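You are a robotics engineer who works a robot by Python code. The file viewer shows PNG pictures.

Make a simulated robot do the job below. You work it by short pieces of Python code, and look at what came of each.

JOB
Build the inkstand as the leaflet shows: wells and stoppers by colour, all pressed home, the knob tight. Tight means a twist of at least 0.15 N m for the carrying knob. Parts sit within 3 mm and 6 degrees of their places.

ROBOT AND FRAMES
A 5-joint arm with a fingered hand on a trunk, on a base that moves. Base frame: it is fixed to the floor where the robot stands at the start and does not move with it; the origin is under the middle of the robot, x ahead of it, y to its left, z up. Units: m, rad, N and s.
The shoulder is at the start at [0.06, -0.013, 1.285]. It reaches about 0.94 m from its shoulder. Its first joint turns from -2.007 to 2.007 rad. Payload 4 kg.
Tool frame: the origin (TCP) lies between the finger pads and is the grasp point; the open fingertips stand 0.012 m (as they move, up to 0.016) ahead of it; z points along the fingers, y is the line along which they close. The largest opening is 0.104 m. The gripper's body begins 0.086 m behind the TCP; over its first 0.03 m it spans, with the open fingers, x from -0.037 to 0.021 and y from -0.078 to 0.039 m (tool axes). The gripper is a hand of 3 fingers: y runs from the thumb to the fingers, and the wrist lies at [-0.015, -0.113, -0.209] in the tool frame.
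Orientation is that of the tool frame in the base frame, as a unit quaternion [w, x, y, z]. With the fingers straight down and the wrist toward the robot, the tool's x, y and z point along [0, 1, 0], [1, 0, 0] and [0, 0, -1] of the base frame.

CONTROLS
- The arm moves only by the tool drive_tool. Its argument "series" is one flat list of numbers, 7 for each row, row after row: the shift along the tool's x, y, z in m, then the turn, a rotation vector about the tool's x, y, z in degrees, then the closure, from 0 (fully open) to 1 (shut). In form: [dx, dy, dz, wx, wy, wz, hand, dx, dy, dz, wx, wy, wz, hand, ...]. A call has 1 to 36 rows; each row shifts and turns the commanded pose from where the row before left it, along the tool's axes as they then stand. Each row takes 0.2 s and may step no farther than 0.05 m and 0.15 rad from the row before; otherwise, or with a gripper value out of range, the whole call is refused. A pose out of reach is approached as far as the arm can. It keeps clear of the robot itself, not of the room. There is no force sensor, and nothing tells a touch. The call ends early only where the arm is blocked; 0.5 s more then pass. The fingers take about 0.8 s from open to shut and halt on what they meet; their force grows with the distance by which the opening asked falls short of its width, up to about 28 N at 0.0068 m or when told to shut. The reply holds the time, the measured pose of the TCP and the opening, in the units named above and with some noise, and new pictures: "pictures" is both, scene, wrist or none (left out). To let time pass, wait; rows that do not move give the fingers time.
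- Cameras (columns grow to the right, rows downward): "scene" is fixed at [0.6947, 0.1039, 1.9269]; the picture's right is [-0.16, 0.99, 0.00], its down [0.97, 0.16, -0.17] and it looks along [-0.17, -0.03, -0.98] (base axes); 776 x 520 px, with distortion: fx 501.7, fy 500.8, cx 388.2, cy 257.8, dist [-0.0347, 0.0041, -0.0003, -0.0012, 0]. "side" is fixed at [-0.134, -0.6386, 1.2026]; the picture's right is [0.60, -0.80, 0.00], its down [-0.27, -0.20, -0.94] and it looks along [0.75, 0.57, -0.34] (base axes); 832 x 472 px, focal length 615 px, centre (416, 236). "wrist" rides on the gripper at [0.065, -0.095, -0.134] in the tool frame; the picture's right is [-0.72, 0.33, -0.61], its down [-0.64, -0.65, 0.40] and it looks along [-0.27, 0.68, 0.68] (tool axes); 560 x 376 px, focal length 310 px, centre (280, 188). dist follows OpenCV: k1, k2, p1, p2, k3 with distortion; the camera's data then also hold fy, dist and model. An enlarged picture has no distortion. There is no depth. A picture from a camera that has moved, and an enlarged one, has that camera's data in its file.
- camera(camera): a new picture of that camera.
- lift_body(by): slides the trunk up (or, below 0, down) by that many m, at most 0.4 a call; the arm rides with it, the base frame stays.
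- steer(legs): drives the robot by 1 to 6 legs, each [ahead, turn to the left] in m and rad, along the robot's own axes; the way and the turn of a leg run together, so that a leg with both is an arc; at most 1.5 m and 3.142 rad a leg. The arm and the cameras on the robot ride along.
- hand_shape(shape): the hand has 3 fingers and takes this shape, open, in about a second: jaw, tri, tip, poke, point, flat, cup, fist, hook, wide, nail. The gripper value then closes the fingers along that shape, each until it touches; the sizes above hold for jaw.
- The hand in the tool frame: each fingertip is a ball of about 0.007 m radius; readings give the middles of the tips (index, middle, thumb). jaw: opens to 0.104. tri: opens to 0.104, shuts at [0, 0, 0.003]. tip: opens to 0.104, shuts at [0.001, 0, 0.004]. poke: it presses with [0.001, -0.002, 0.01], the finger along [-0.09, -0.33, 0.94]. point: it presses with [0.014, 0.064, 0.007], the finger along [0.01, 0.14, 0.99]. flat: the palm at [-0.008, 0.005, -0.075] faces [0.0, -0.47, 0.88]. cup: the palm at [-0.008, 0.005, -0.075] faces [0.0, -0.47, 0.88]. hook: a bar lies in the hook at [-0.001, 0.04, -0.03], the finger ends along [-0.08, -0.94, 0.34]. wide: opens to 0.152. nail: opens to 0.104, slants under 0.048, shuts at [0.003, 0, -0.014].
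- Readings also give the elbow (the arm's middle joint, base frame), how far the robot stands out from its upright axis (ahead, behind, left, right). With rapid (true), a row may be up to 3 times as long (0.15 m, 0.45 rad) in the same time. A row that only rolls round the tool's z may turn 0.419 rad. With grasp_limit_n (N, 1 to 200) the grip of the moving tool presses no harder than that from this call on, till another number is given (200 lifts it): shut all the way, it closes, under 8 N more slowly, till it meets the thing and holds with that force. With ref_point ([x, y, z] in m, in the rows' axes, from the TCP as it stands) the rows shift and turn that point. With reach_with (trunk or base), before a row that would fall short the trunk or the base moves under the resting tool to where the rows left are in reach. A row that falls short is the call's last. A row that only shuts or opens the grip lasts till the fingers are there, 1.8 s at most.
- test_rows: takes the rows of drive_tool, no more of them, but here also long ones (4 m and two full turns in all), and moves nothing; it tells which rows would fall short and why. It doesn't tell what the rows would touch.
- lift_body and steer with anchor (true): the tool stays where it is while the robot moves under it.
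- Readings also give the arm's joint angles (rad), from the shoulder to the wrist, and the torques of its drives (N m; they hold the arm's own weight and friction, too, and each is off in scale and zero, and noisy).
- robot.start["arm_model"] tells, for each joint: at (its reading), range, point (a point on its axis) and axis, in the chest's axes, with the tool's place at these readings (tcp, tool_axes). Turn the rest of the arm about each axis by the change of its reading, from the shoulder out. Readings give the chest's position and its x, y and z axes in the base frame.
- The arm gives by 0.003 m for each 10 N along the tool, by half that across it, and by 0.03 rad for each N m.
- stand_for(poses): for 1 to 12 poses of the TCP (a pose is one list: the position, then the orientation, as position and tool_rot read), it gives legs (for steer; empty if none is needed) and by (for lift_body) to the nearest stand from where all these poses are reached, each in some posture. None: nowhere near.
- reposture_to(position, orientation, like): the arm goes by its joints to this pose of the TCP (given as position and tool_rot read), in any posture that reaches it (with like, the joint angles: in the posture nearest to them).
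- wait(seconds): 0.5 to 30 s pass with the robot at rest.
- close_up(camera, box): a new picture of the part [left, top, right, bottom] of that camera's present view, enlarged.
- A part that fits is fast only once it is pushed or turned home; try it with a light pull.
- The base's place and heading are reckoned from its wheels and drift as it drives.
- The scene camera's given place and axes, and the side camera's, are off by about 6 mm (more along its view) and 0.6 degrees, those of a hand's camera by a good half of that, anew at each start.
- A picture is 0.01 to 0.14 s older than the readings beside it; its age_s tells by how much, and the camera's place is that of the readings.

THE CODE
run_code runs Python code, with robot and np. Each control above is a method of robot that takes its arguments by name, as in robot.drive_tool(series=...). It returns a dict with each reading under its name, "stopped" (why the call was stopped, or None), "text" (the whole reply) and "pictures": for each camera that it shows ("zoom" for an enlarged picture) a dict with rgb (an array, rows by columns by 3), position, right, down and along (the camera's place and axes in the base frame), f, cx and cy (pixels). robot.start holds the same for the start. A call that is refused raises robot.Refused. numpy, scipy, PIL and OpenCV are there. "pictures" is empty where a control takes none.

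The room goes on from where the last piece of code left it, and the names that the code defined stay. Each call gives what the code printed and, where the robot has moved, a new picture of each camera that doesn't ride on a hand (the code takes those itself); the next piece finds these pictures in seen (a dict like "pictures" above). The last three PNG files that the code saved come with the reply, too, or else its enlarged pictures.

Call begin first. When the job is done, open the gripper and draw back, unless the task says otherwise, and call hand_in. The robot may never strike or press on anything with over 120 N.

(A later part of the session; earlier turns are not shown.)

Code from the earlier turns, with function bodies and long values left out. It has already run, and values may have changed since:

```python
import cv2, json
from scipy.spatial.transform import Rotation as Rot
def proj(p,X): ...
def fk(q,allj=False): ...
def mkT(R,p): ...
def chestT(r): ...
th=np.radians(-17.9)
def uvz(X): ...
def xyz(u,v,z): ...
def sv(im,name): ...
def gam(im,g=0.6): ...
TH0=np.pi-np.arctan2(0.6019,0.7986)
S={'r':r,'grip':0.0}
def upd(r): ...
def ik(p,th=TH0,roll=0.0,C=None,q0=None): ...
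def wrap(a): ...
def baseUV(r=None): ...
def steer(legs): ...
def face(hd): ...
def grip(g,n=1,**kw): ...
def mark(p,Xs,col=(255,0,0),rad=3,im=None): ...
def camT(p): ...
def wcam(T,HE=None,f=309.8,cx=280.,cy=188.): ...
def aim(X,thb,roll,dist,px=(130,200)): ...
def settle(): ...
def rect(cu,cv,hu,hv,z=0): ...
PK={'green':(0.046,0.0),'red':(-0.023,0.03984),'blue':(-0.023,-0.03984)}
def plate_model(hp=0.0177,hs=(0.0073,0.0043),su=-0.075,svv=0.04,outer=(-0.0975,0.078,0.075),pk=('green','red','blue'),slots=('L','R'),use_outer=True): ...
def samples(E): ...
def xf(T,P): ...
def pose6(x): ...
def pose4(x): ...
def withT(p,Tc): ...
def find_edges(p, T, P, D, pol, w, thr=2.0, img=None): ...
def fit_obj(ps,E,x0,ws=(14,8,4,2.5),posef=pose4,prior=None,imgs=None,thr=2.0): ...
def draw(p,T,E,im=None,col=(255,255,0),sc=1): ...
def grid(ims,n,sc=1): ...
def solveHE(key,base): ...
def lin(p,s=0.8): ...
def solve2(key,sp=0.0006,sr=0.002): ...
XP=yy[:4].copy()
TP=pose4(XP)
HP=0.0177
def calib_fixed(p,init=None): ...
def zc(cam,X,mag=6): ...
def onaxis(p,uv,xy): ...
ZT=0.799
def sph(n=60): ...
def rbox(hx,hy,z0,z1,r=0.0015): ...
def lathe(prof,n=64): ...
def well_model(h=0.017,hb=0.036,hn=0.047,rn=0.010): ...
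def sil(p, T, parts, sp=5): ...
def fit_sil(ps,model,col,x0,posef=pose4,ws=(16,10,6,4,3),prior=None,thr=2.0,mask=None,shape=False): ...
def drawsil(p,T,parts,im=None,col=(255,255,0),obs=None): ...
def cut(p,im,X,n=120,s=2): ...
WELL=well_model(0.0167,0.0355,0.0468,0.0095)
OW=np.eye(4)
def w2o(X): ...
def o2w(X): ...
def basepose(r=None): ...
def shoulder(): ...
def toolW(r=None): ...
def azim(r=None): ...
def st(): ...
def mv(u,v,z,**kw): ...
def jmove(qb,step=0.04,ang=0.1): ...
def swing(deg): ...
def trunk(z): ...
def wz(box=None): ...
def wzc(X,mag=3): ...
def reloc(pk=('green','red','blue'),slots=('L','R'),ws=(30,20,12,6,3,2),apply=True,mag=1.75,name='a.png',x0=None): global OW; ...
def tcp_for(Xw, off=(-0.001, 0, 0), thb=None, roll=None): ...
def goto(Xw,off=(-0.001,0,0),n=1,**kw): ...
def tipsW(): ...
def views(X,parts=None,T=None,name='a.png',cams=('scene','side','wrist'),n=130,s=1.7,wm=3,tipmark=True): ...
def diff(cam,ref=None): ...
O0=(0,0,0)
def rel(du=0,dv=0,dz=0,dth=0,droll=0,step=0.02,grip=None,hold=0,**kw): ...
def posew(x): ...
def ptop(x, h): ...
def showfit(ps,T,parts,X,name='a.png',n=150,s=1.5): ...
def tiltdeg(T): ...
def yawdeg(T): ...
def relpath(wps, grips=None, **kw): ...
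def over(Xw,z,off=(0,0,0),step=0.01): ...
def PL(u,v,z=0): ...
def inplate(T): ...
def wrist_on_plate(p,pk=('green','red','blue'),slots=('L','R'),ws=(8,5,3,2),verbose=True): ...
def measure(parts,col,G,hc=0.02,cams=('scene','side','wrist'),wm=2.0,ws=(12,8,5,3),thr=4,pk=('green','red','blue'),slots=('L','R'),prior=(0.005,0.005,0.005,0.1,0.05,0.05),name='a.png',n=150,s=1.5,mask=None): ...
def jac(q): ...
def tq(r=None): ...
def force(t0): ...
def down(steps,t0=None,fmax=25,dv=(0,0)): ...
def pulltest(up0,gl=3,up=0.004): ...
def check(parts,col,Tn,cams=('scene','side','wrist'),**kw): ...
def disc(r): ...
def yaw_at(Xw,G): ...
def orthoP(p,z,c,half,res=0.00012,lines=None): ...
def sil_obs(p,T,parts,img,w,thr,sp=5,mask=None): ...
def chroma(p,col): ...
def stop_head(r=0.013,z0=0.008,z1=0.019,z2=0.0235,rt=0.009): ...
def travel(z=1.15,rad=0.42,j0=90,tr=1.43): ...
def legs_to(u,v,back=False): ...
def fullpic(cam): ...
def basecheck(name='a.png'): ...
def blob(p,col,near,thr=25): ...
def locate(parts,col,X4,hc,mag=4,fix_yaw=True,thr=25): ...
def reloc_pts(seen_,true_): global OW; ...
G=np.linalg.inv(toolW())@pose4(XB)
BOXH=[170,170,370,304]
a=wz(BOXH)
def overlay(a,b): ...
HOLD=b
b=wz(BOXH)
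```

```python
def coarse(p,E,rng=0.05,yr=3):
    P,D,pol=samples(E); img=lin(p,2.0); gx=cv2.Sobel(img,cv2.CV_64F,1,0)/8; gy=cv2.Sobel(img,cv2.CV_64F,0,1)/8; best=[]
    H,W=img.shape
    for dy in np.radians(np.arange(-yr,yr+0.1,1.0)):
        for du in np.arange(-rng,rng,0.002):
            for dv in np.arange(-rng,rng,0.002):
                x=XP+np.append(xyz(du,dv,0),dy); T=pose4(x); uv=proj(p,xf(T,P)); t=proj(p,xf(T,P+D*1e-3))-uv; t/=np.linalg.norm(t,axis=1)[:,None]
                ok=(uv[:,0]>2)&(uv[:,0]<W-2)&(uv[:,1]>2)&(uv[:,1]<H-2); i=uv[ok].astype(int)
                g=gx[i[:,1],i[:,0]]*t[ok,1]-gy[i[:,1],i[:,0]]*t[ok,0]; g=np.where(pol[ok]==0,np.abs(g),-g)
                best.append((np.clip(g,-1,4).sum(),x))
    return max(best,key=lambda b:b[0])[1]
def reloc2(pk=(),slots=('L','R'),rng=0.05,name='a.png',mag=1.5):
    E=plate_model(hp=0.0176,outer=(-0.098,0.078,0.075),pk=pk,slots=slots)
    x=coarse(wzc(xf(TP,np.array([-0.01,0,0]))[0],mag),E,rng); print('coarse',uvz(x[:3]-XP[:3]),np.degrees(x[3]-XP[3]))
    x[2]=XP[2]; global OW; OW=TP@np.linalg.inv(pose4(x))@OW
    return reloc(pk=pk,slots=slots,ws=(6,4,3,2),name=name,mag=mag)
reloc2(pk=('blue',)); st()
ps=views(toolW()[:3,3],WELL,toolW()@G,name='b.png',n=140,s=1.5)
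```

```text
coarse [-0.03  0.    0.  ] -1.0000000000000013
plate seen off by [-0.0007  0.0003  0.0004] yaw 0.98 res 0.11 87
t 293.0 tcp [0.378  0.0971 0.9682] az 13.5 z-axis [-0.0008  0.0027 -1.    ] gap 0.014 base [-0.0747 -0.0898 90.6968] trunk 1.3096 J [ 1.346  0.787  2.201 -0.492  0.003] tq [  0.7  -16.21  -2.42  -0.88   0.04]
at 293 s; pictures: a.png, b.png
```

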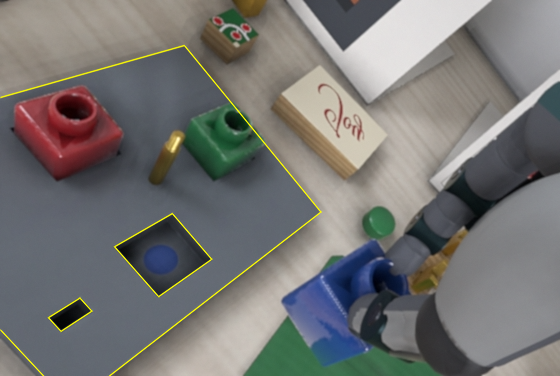

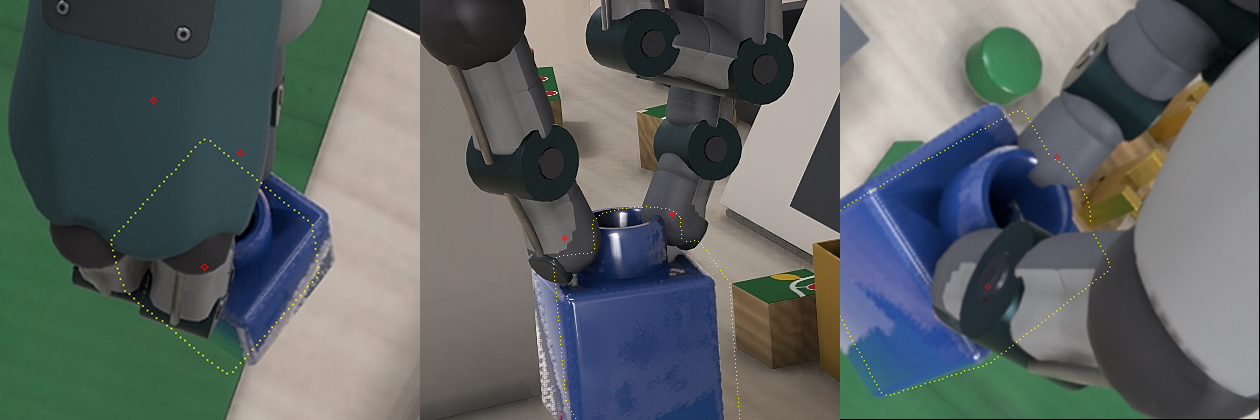

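```python
G=G@mkT(Rot.from_rotvec([0,0,np.radians(5)]).as_matrix(),[0,0,0]); G[:3,3]+=[0.004,-0.002,0]
if abs(inplate(toolW()@G)[1])>45: G=G@mkT(Rot.from_rotvec([0,0,-np.pi/2]).as_matrix(),[0,0,0])
print(yaw_at(PL(*PK['blue']),G))
goto(PL(-0.035,-0.06,0.06),off=G[:3,3],step=0.02); over(PL(-0.03,-0.048),XP[2]+0.008,off=G[:3,3]); settle(); st()
Tw=measure(WELL,'blue',G,ws=(20,12,8,5,3),thr=2,pk=(),prior=(0.005,0.005,0.005,0.1,0.1,0.1),name='b.png'); G=np.linalg.inv(toolW())@Tw; ps=S['ps']; pos=inplate(Tw)[0]; h=pos[2]
L=rect(*pos[:2],0.017,0.017)
sv(grid([orthoP(ps[0],h+0.034,pos,0.027,lines=L),orthoP(ps[1],h+0.0005,pos,0.027,lines=L),orthoP(ps[2],h+0.0005,pos,0.027,lines=L)],3),'a.png'); print(yaw_at(PL(*PK['blue']),G))
```

```text
0.8813727185286987
t 296.5 tcp [0.3734 0.1641 0.8826] az 21.6 z-axis [ 0.0045  0.0002 -1.    ] gap 0.0153 base [-0.0747 -0.0895 90.6968] trunk 1.3096 J [ 1.208  1.059  2.016 -0.583 -0.003] tq [  0.82 -18.02  -1.85  -0.77   0.05]
wrist sees plate off [ 0.0007 -0.0004  0.0001] 0.01 0.27 30
in plate: pos mm [-29.7777 -49.0411  10.7041] yaw 1.8 tilt [0.1 3.2] (np.float64(0.51), [26, 112, 79])
2.4422904046102665
at 296 s; pictures: scene, side, b.png, a.png
```

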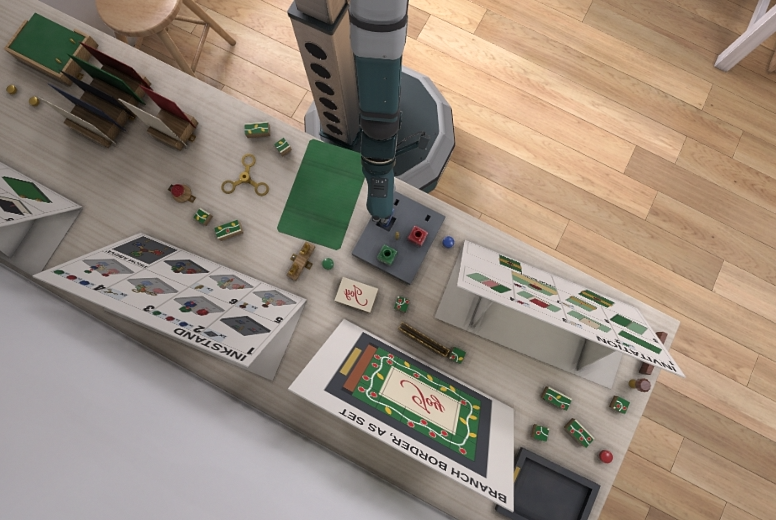

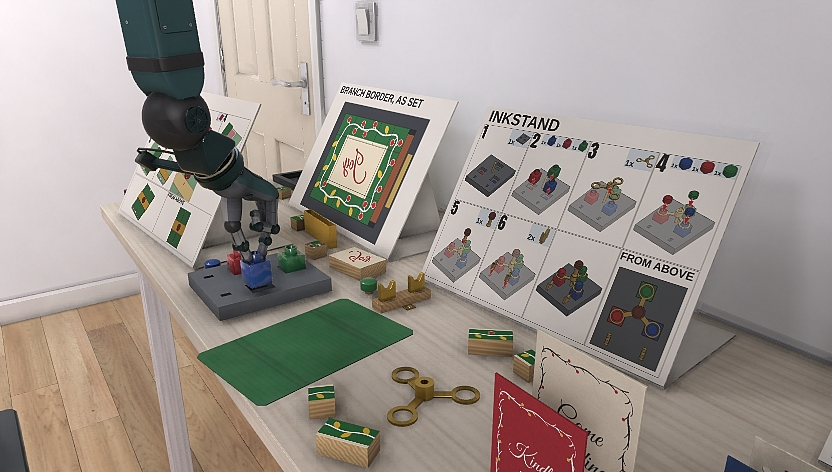

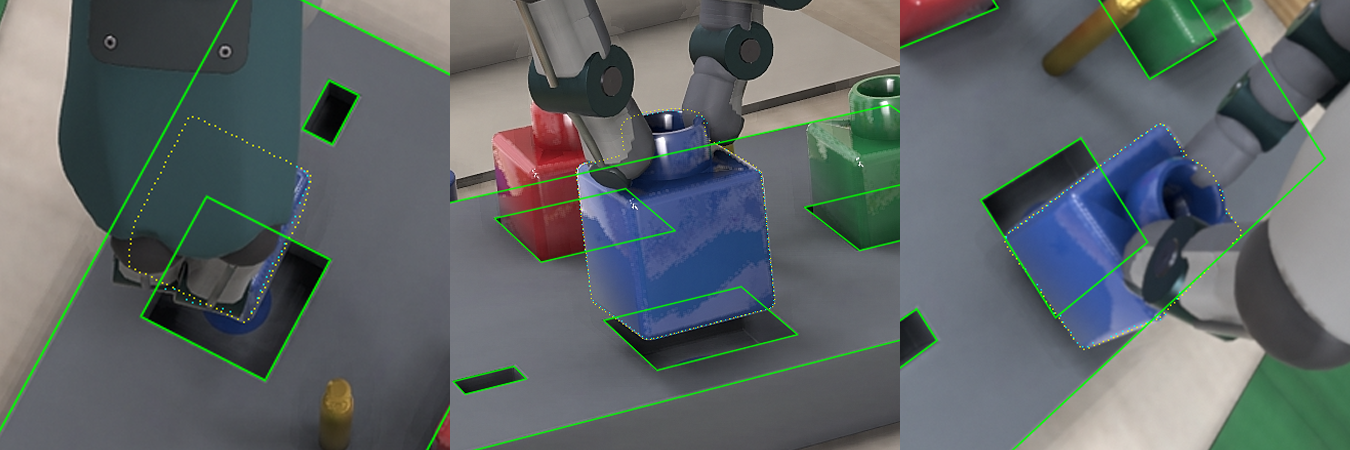

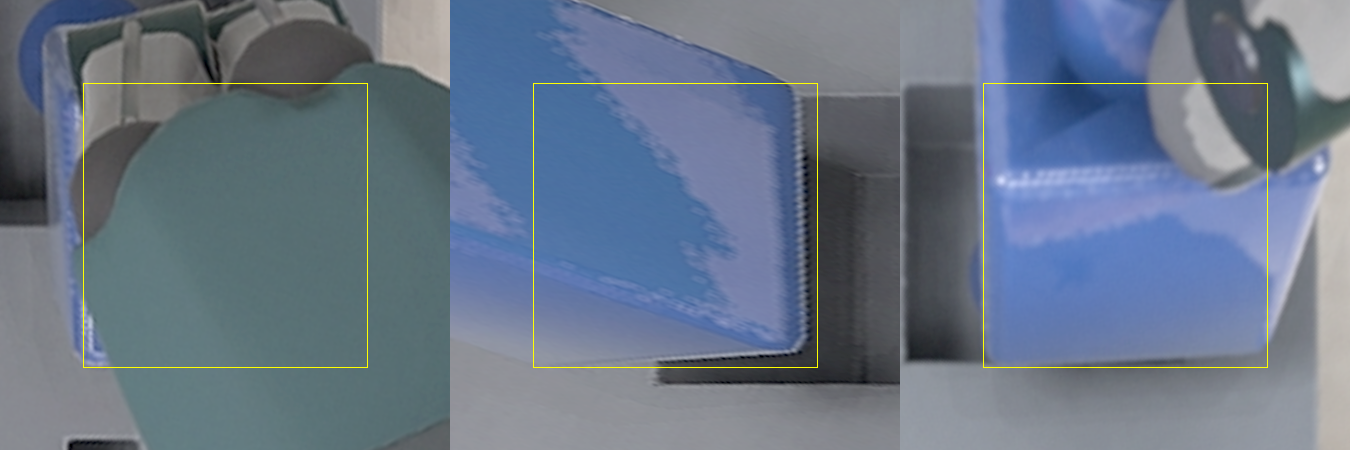

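```python
rel(0,0,0.002,droll=3.5); print(inplate(toolW()@G))
over(PL(*PK['blue']),XP[2]+0.008,off=G[:3,3]); over(PL(*PK['blue']),XP[2]+0.003,off=G[:3,3]); settle(); st()
Tw=measure(WELL,'blue',G,ws=(12,8,5,3),thr=2,pk=(),prior=(0.005,0.005,0.005,0.1,0.1,0.1),name='b.png'); G=np.linalg.inv(toolW())@Tw; ps=S['ps']; pos=inplate(Tw)[0]; h=pos[2]
L=rect(*PK['blue'],HP,HP)
sv(grid([orthoP(ps[0],h+0.034,PK['blue'],0.027,lines=L),orthoP(ps[1],h+0.0005,PK['blue'],0.027,lines=L),orthoP(ps[2],h+0.0005,PK['blue'],0.027,lines=L)],3),'a.png')
```

```text
(array([-0.031 , -0.0479,  0.0114]), np.float64(-1.0552664944714998), array([1.1641, 1.3861]))
t 298.9 tcp [0.3802 0.1728 0.8746] az 19.2 z-axis [-0.014   0.0311 -0.9994] gap 0.0144 base [-0.0748 -0.0895 90.6968] trunk 1.3096 J [ 1.201  1.087  1.97  -0.562  0.059] tq [  0.73 -17.97  -2.13  -0.81   0.01]
wrist sees plate off [0.0008 0.0001 0.0004] 0.08 0.29 26
in plate: pos mm [-23.2188 -39.8501   3.0136] yaw 1.6 tilt [0.5 2.3] (np.float64(0.53), [21, 112, 81])
at 299 s; pictures: scene, side, b.png, a.png
```

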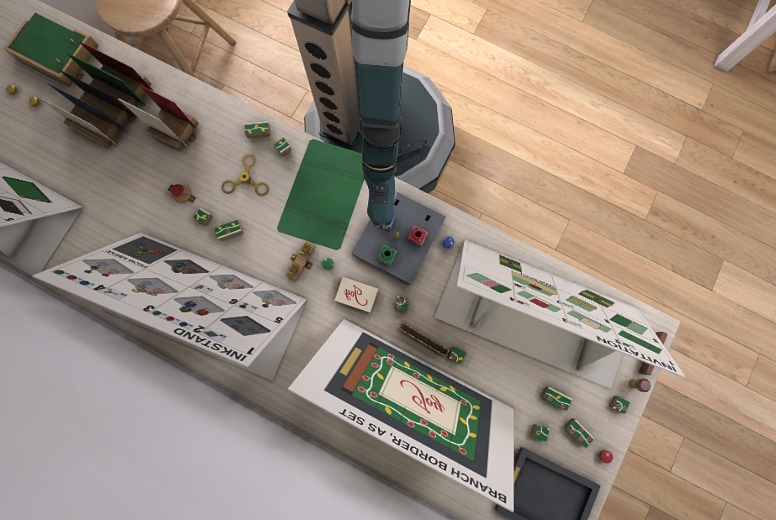

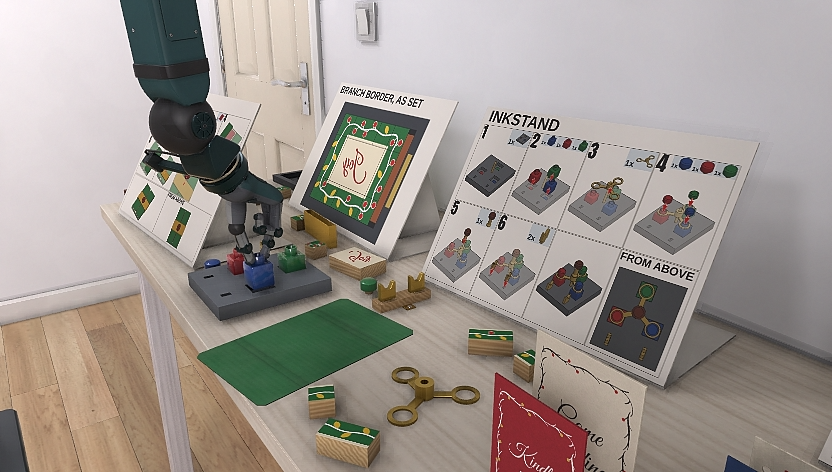

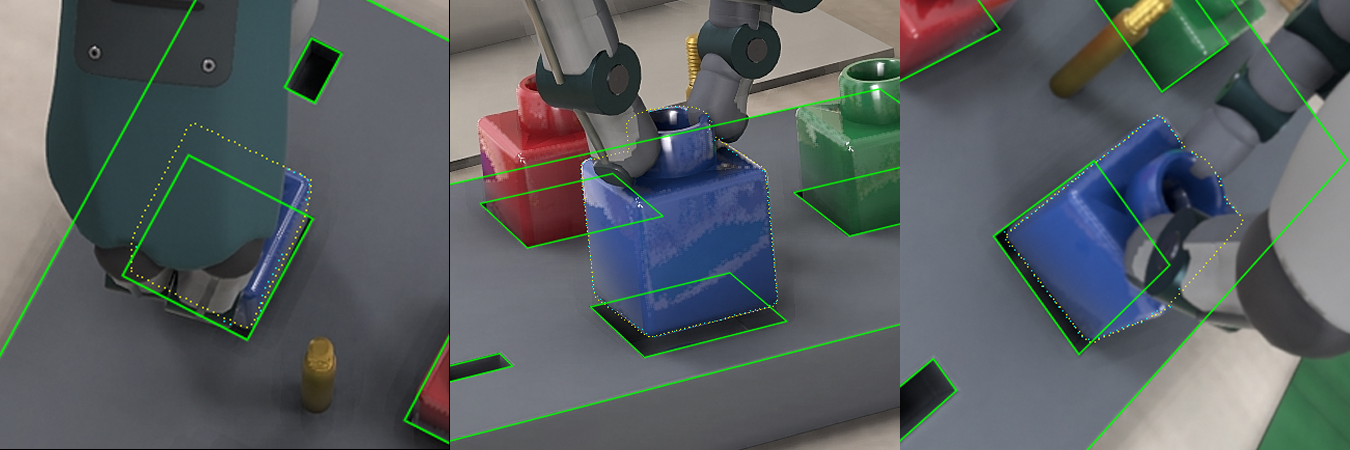

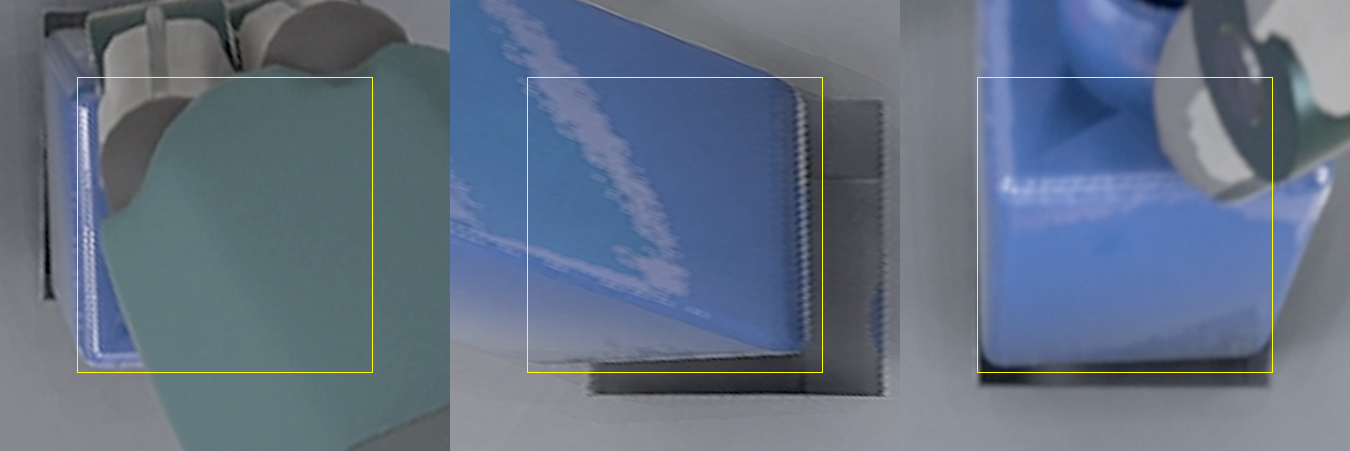

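```python
def relG(du=0,dv=0,dz=0,dth=0,droll=0,off=None,**kw):
    # like rel, but the held point off (tool frame) is what moves by (du,dv,dz)
    off=G[:3,3] if off is None else np.array(off)
    r=S['r']; C=OW@chestT(r); p=np.array(r['position']); qa,_=ik(p,S['th'],S['roll']); Xa=xf(C@fk(qa),off)[0]; d=xyz(du,dv,dz)
    dd=d.copy()
    for i in range(3):
        qb,_=ik(p+np.linalg.inv(OW)[:3,:3]@dd,S['th']+np.radians(dth),S['roll']+np.radians(droll)); dd+=Xa+d-xf(C@fk(qb),off)[0]
    return rel(*uvz(dd),dth=dth,droll=droll,**kw)
relG(0,0,0,droll=2.5); settle()
Tw=measure(WELL,'blue',G,ws=(12,8,5,3),thr=2,pk=(),name='b.png'); G=np.linalg.inv(toolW())@Tw; pos,yaw,tilt=inplate(Tw); e=np.array(PK['blue'])-pos[:2]
if abs(yaw)<1.8 and np.abs(e).max()<0.002:
    rel(e[0],e[1],-0.001); t0=down([0.003]*4+[0.002]*4,fmax=6)
    TBLU=TP@mkT(np.eye(3),[*PK['blue'],-0.012]); Tw=check(WELL,'blue',TBLU,thr=2,pk=(),mask=lambda X:X[2]>0.013)
```

```text
wrist sees plate off [ 0.0006  0.0003 -0.0004] 0.28 0.25 24
in plate: pos mm [-22.5085 -40.8545   3.364 ] yaw 0.0 tilt [1.  1.3] (np.float64(0.42), [16, 111, 80])
cmd 3.0 got 3.8 uv [0.38   0.1717] F [-0.2  0.   0.2] gap 0.0135
cmd 6.0 got 4.4 uv [0.3827 0.1716] F [ 0.6  0.1 -1.5] gap 0.0135
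cmd 9.0 got 7.7 uv [0.3823 0.1713] F [ 0.2  0.2 -1.2] gap 0.0135
cmd 12.0 got 11.4 uv [0.3817 0.1712] F [ 1.2  0.6 -2.8] gap 0.0135
cmd 14.0 got 14.1 uv [0.3805 0.1711] F [ 1.6  0.9 -3.4] gap 0.0135
cmd 16.0 got 14.3 uv [0.3814 0.1722] F [1.5 1.4 0.8] gap 0.0135
cmd 18.0 got 16.4 uv [0.3804 0.1719] F [ 1.1 -1.5  4. ] gap 0.0135
cmd 20.0 got 16.5 uv [0.3806 0.1718] F [-0.8 -0.9  9.2] gap 0.0135
wrist sees plate off [0.0007 0.0006 0.    ] 0.23 0.24 24
in plate: pos mm [-22.9614 -40.0408 -12.1057] yaw -0.8 tilt [0.3 1. ] (np.float64(0.31), [10, 63, 32])
at 305 s; pictures: scene, side, b.png, a.png
```

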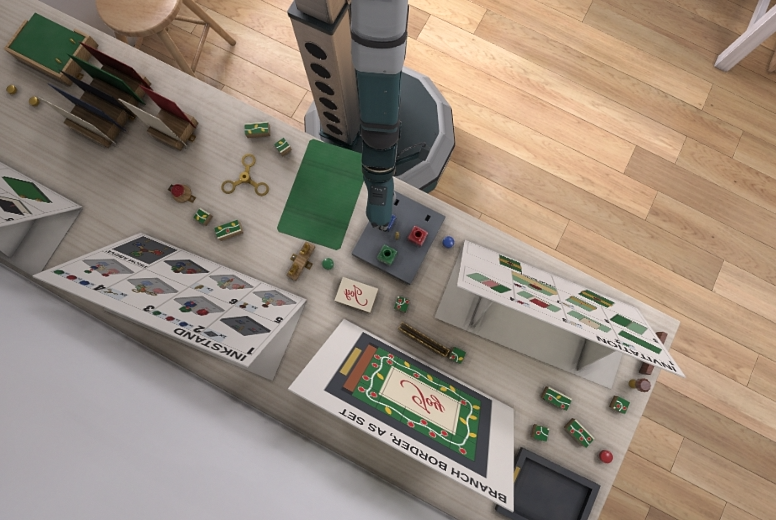

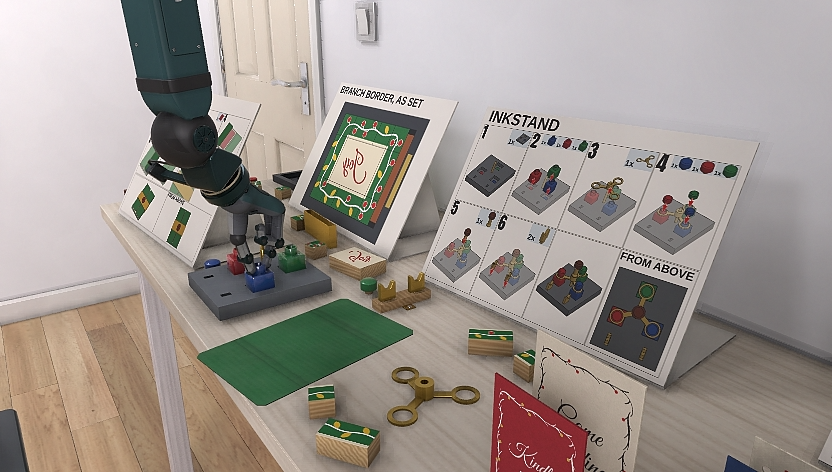

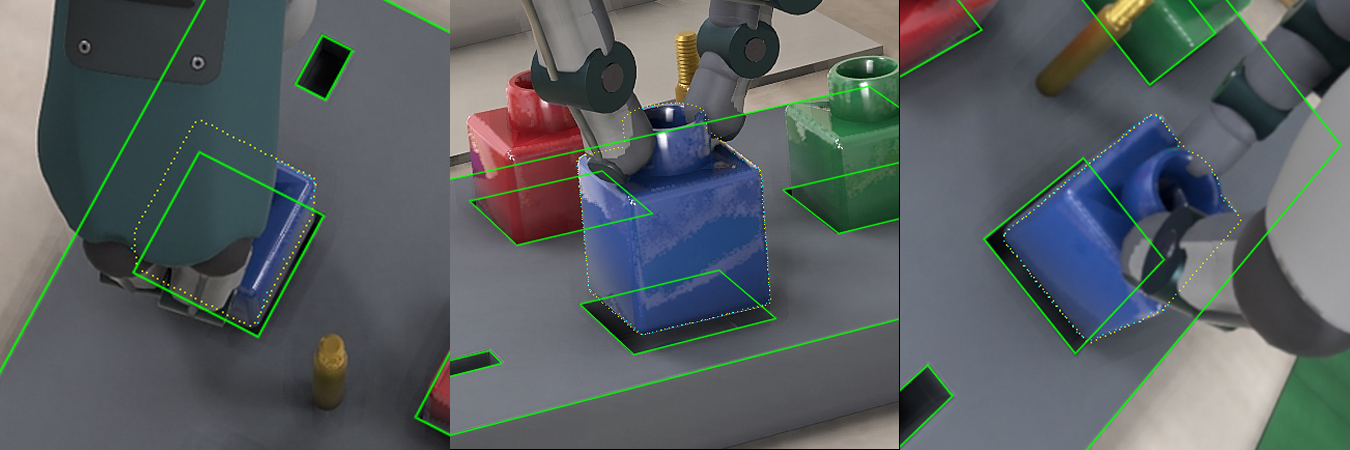

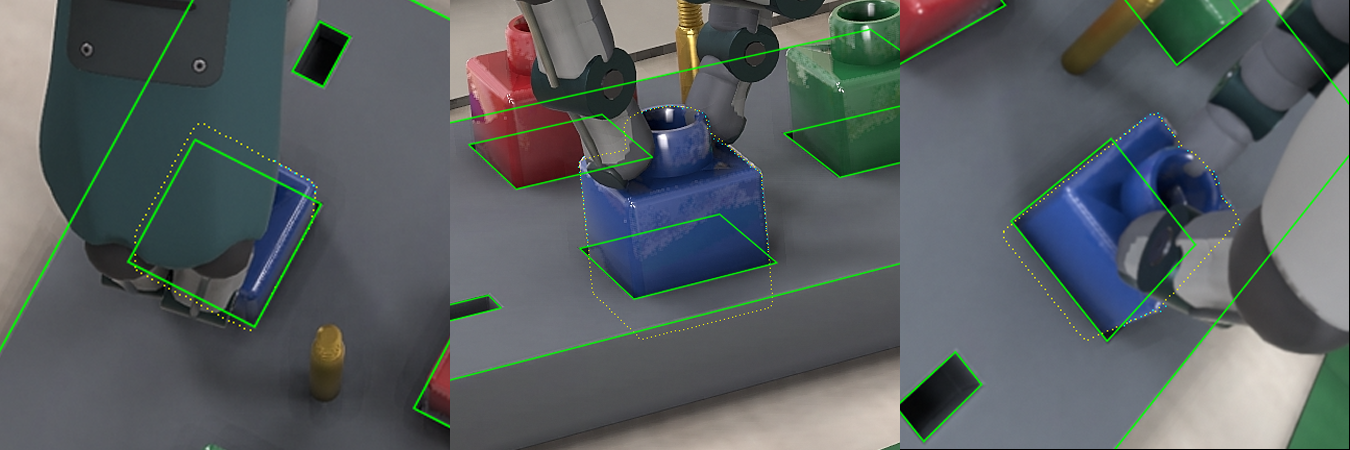

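```python
down([0.0015,0.0015],t0=t0,fmax=16); rel(0,0,0.006); grip(0.72,2); rel(0,0,0.05,step=0.012)
mv(0.33,0.10,0.97,roll=0.); upd(robot.hand_shape(shape='tri')); S['grip']=0; grip(0.62,2)
RINGS=[np.array([0.046*np.cos(a),0.046*np.sin(a),0]) for a in np.radians([0,120,240])]
def circ(c,r,z,n=16,sign=1):
    a=np.linspace(0,2*np.pi,n+1); P=np.stack([c[0]+r*np.cos(a),c[1]+r*np.sin(a),np.full(n+1,z)],1); return P
def yoke_model(ro=0.016,ri=0.011,t=0.0035,rh=0.0105,hh=0.019): return [lathe([(ro,0),(ro,t)])+c for c in RINGS]+[lathe([(rh,0),(rh,hh)])]
def ymask(X):
    r=np.hypot(X[0],X[1]); return r>0.034 or X[2]>0.008
Xy=xyz(0.4295,-0.1713,ZT); ps=[zc('scene',Xy),zc('side',Xy+[0,0,0.005])]
x=fit_sil(ps,lambda x: yoke_model(x[4],0.011,*x[5:8]),'brass',[*Xy,th-np.radians(37.2),0.016,0.0035,0.0105,0.019],shape=True,ws=(8,5,3),mask=ymask); print(uvz(x[:3]),np.degrees(x[3]-th),x[4:],S['fit'])
XY=x[:4].copy(); YOKE=yoke_model(x[4],0.011,*x[5:8]); showfit(ps,pose4(x),YOKE,Xy,n=190,s=1.5,name='b.png')
steer([[-0.285-baseUV()[1],0]]); mv(0.32,0.12,0.97); settle(); reloc2(rng=0.02); st()
def az_at(X):
    q,ok=ik(w2o(X),TH0,0.); T=OW@chestT(S['r'])@fk(q); return np.degrees(wrap(np.arctan2(T[1,1],T[0,1])-th)),ok
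print(az_at(XY[:3]+[0,0,0.016]),az_at(PL(0,0,0.04)),np.degrees(XP[3]-XY[3]))
```

```text
cmd 1.5 got 0.0 uv [0.3809 0.1719] F [-2.3 -1.8 12.5] gap 0.0135
cmd 3.0 got 0.1 uv [0.3809 0.1719] F [-2.4 -2.4 18. ] gap 0.0137
[ 0.4293 -0.1714  0.8   ] -36.776440767566555 [0.0163 0.0029 0.0107 0.0181] (np.float64(0.32), [139, 266])
coarse [-0.     0.002  0.   ] 0.0
plate seen off by [-0.0006 -0.0012  0.0007] yaw -0.10 res 0.14 81
t 317.7 tcp [0.3209 0.118  0.9702] az 39.4 z-axis [ 0.  0. -1.] gap 0.0389 base [-0.0723 -0.2876 91.0221] trunk 1.3091 J [ 0.897  0.836  2.028 -0.368  0.003] tq [  0.88 -16.72  -3.12  -0.8    0.02]
(np.float64(4.673228830842921), np.True_) (np.float64(41.55485268390417), np.True_) 36.159340536477885
at 318 s; pictures: scene, side, b.png, a.png
```

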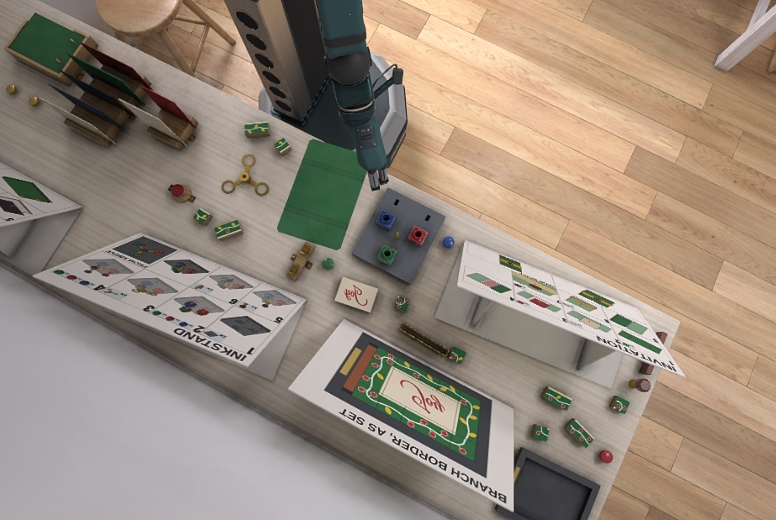

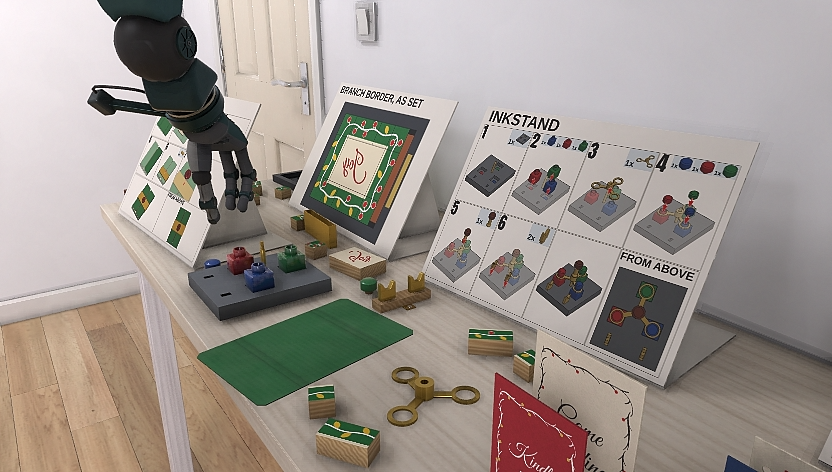

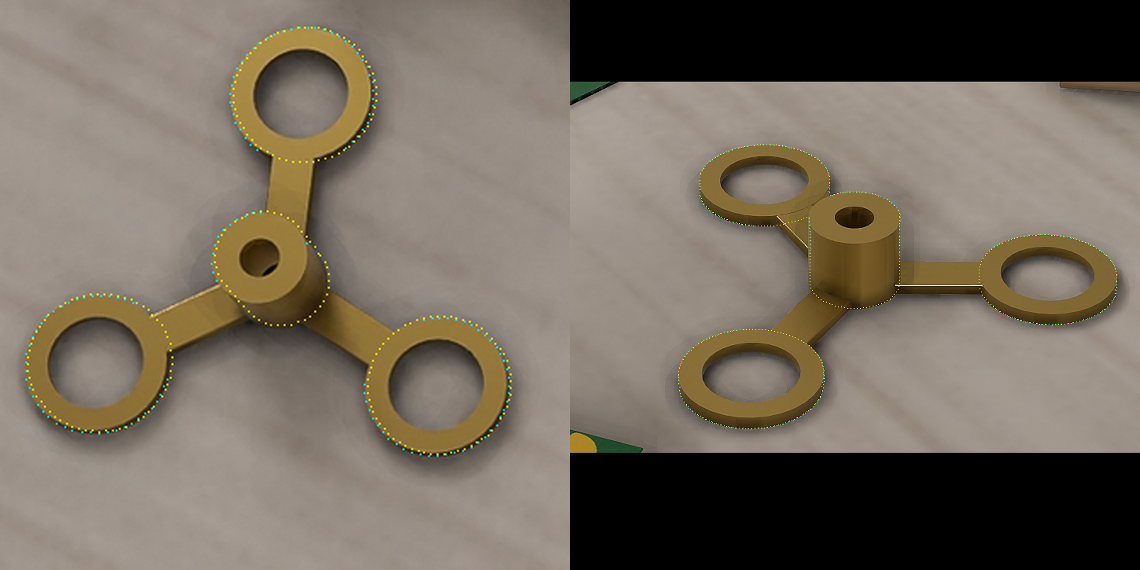

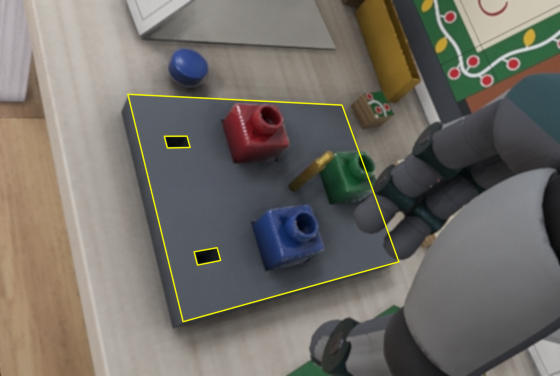

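```python
mv(0.40,-0.10,0.93); goto([*XY[:2],0.87],off=O0); over(XY,0.845); settle()
p=wzc(XY[:3]+[0,0,0.005],1.8); x=fit_sil([p],YOKE,'brass',XY,prior=[0.01,0.01,0.0001,0.02],mask=ymask); d=uvz(x[:3]-XY[:3]); print(d,S['fit'])
sv(drawsil(p,pose4(x),YOKE,obs=S['obs'][0]),'b.png')
if np.abs(d).max()<0.004 and S['fit'][1][0]>50:
    XY2=(XY+x)/2; over(XY2,0.828); over(XY2,0.8168,step=0.005); settle(); st()
ps=views(XY[:3]+[0,0,0.012],None,None,n=130,s=1.7,wm=3)
```

```text
[ 0.0021  0.0006 -0.0001] (np.float64(0.47), [130])
t 324.9 tcp [ 0.432  -0.1702  0.8168] az 4.8 z-axis [ 0.  0. -1.] gap 0.0389 base [-0.0711 -0.2869 91.0221] trunk 1.3091 J [ 1.506  1.258  1.822 -0.585 -0.002] tq [  0.99 -18.43  -1.7   -0.72   0.02]
at 325 s; pictures: scene, side, b.png, a.png
```

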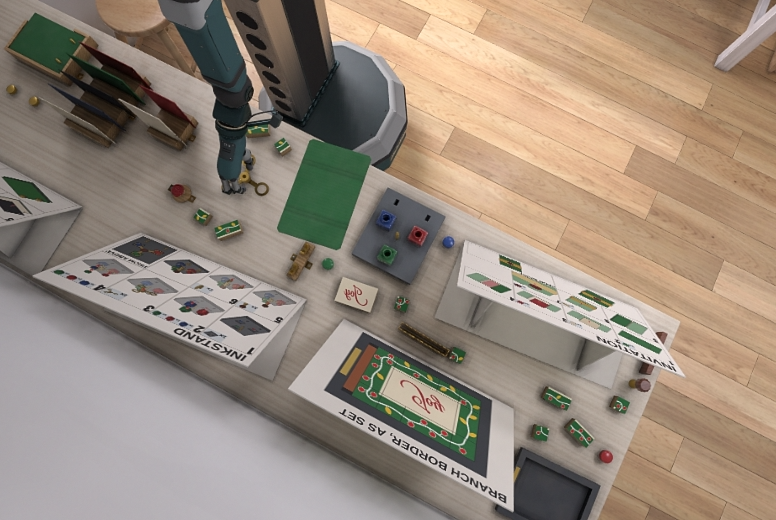

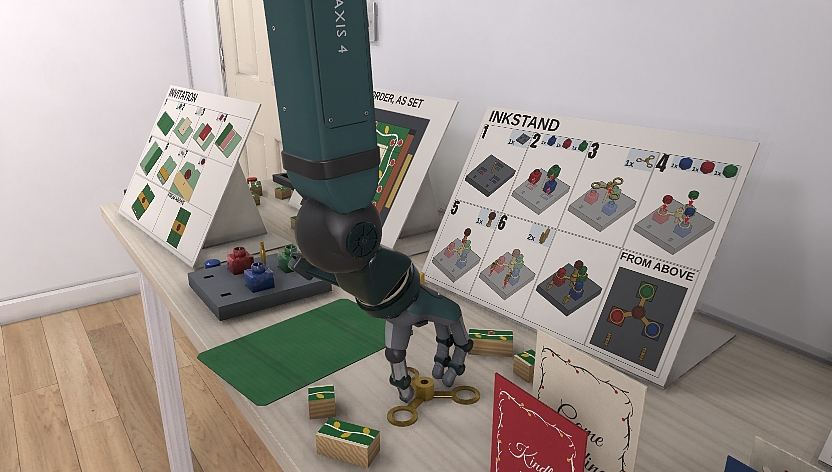

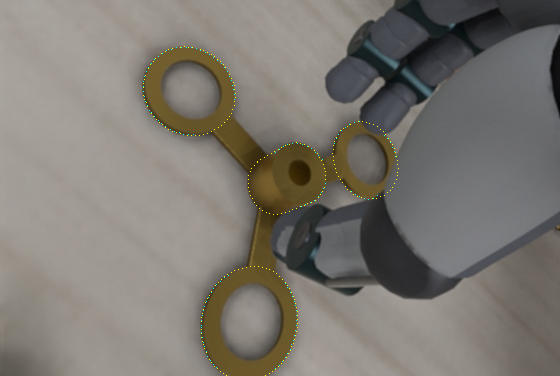

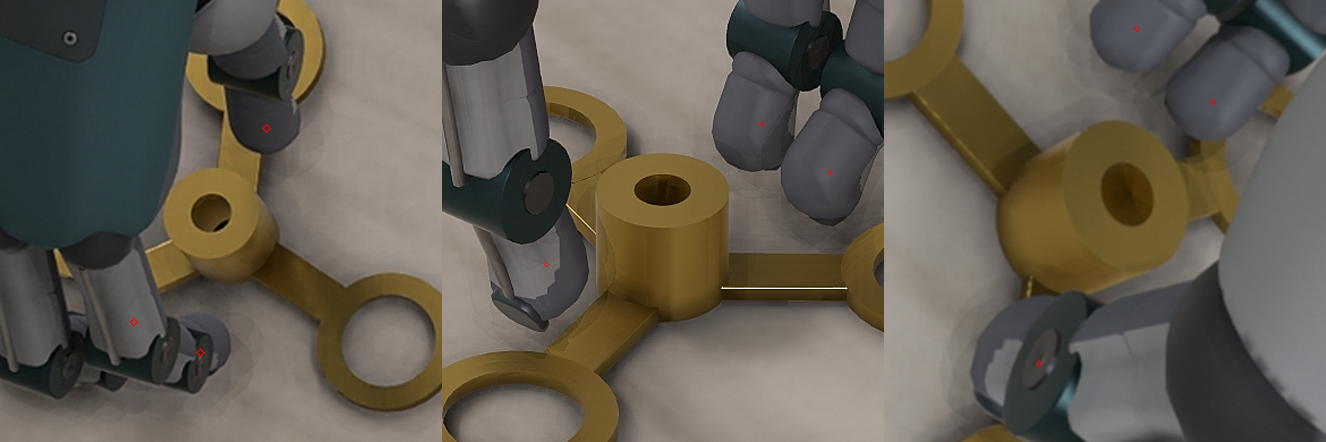

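```python
rel(-0.0015,0,0)
grip(1.0,1,grasp_limit_n=6); print(S['r']['finger_gap'],S['r']['fingertips']); grip(1.0,2,grasp_limit_n=12); print(S['r']['finger_gap'],S['r']['fingertips'])
G=np.linalg.inv(toolW())@pose4(XY)
rel(0,0,0.03,step=0.006); settle(); st(); print(S['r']['fingertips'])
T=toolW()@G; X=T[:3,3]; ps=[zc('scene',X),zc('side',X,5),wzc(X,1.7)]
x=fit_sil(ps,YOKE,'brass',[*X,XY[3],0,0],posef=posew,prior=[0.005,0.005,0.005,0.1,0.1,0.1],ws=(24,16,10,6,4,3),mask=ymask); Tw=posew(x)
print(uvz(x[:3]),yawdeg(Tw),tiltdeg(Tw),S['fit']); showfit(ps,Tw,YOKE,X,n=190,s=1.2); G=np.linalg.inv(toolW())@Tw; print(G,yaw_at(PL(0,0,0.03),G))
```

```text
0.0149 [[0.0092, 0.0115, 0.0036], [-0.0089, 0.0122, 0.0035], [-0.0004, -0.0182, 0.0031]]
0.0121 [[0.0092, 0.0115, 0.0036], [-0.0089, 0.0112, 0.0048], [0.0002, -0.017, 0.0031]]
t 329.4 tcp [ 0.4287 -0.1707  0.8477] az 4.8 z-axis [ 0.0017 -0.0011 -1.    ] gap 0.0123 base [-0.0711 -0.2869 91.0221] trunk 1.3091 J [ 1.506  1.169  1.895 -0.569 -0.002] tq [  0.93 -18.11  -2.19  -0.8    0.02]
[[0.0092, 0.0115, 0.0036], [-0.0089, 0.0112, 0.0048], [0.0002, -0.0168, 0.0027]]
[ 0.4276 -0.1708  0.8302] -36.42425894184826 [ 1.13 -0.67] (np.float64(0.47), [123, 189, 95])
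[[-0.6594  0.7516 -0.0145  0.0001]
 [ 0.7514  0.6596  0.0203 -0.0011]
 [ 0.0248  0.0025 -0.9997  0.0175]
 [ 0.      0.      0.      1.    ]] 0.9175240999063038
at 329 s; pictures: scene, side, a.png
```

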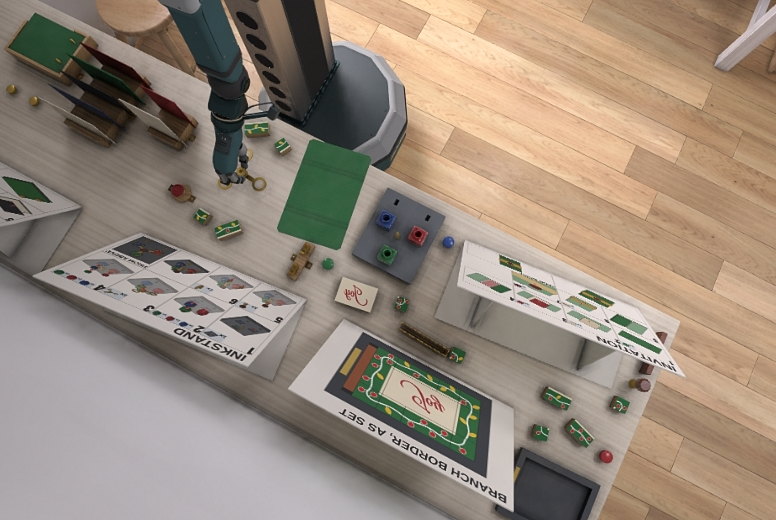

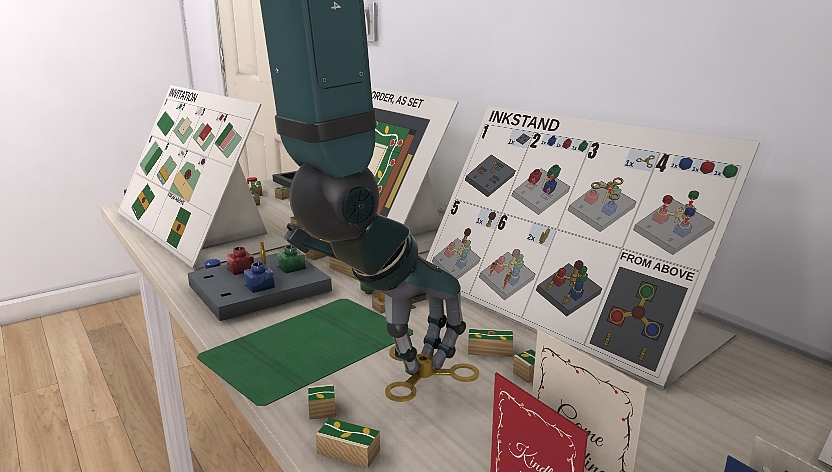

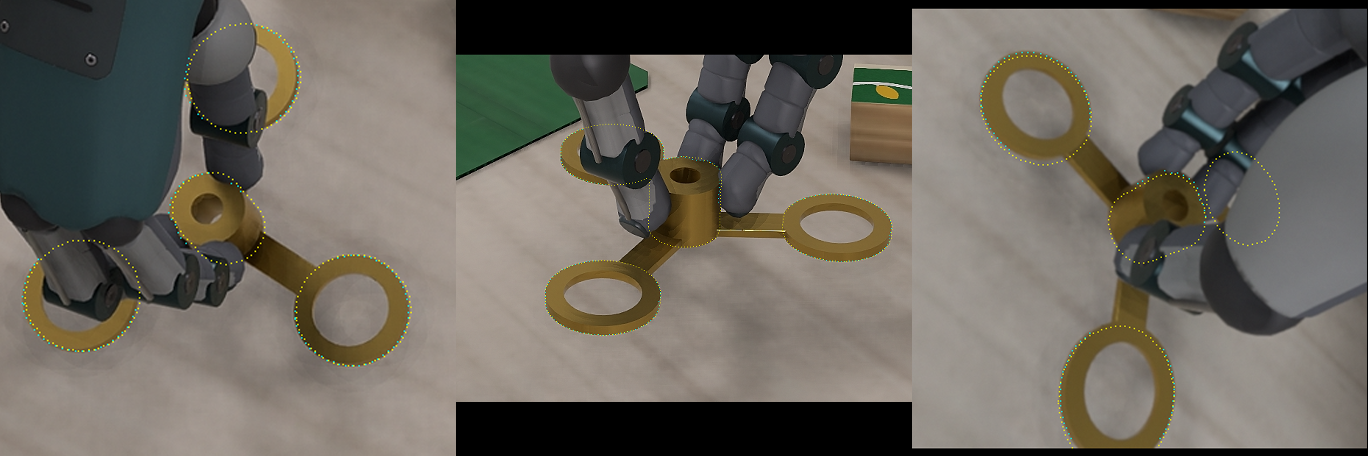

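```python
rel(0,0,0.07,step=0.02); goto(PL(0,0,0.085),off=G[:3,3],step=0.025); over(PL(0,0),XP[2]+0.059,off=G[:3,3]); settle(); st()
def myoke(**kw):
    global G
    Tw=measure(YOKE,'brass',G,hc=0.0,wm=1.6,ws=kw.pop('ws',(10,6,4,3)),thr=2,pk=(),mask=ymask,n=190,s=1.2,**kw); G=np.linalg.inv(toolW())@Tw; return inplate(Tw)
pos,yaw,tilt=myoke()
```

```text
t 335.7 tcp [0.4008 0.2154 0.9016] az 41.7 z-axis [ 0.  0. -1.] gap 0.0126 base [-0.0722 -0.2874 91.0221] trunk 1.3093 J [ 0.86   1.187  1.443 -0.136  0.002] tq [  0.93 -21.73  -4.84  -0.83   0.04]
wrist sees plate off [-0.0005  0.001   0.0001] 0.05 0.17 27
in plate: pos mm [-0.6099  2.2223 60.347 ] yaw 2.7 tilt [1.4 0.2] (np.float64(0.39), [111, 167, 103])
at 336 s; pictures: scene, side, a.png
```

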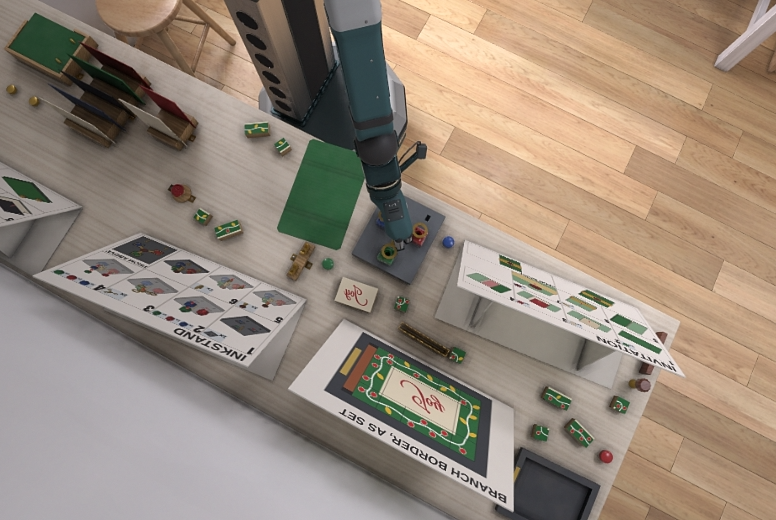

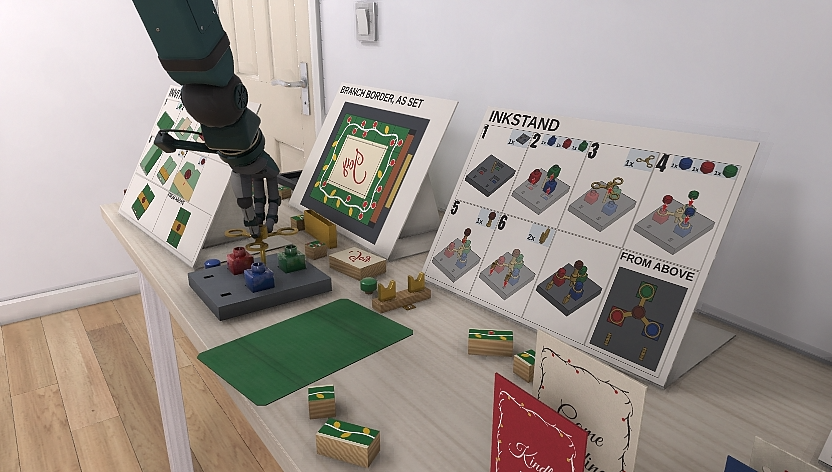

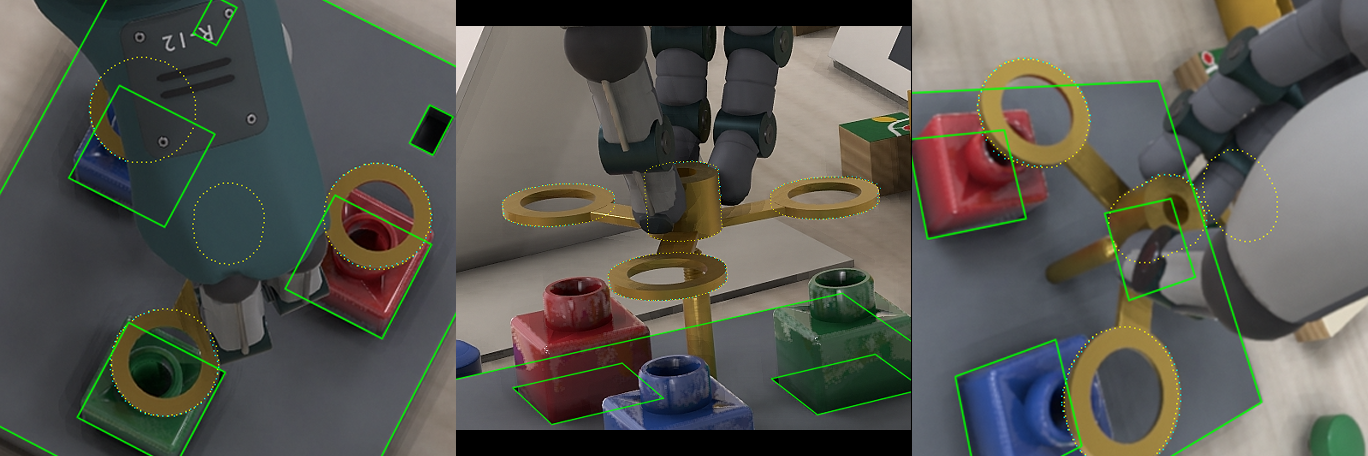

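```python
relG(0,0,0.012,dth=-1.2); steer([[0.039,0]]); over(PL(0,0),XP[2]+0.070,off=G[:3,3]); over(PL(0,0),XP[2]+0.058,off=G[:3,3]); settle(); st()
pos,yaw,tilt=myoke()
rel(-pos[0],-pos[1],0.056-pos[2]); settle(); pos,yaw,tilt=myoke()
```

```text
t 340.4 tcp [0.4007 0.2116 0.8989] az 38.9 z-axis [ 0.0148  0.0083 -0.9999] gap 0.0119 base [-0.0724 -0.2476 91.0148] trunk 1.3098 J [ 0.913  1.145  1.58  -0.246 -0.003] tq [  0.88 -20.65  -4.    -0.83   0.04]
wrist sees plate off [-0.0005  0.0002  0.    ] 0.06 0.2 28
in plate: pos mm [-0.6497 -1.8118 58.1839] yaw -1.4 tilt [-0.4 -0.6] (np.float64(0.45), [102, 169, 104])
wrist sees plate off [ 0.0002 -0.0004  0.0008] 0.04 0.16 28
in plate: pos mm [-0.2244 -0.4215 55.6867] yaw -1.3 tilt [-0.3 -0.6] (np.float64(0.41), [105, 169, 102])
at 341 s; pictures: scene, side, a.png
```

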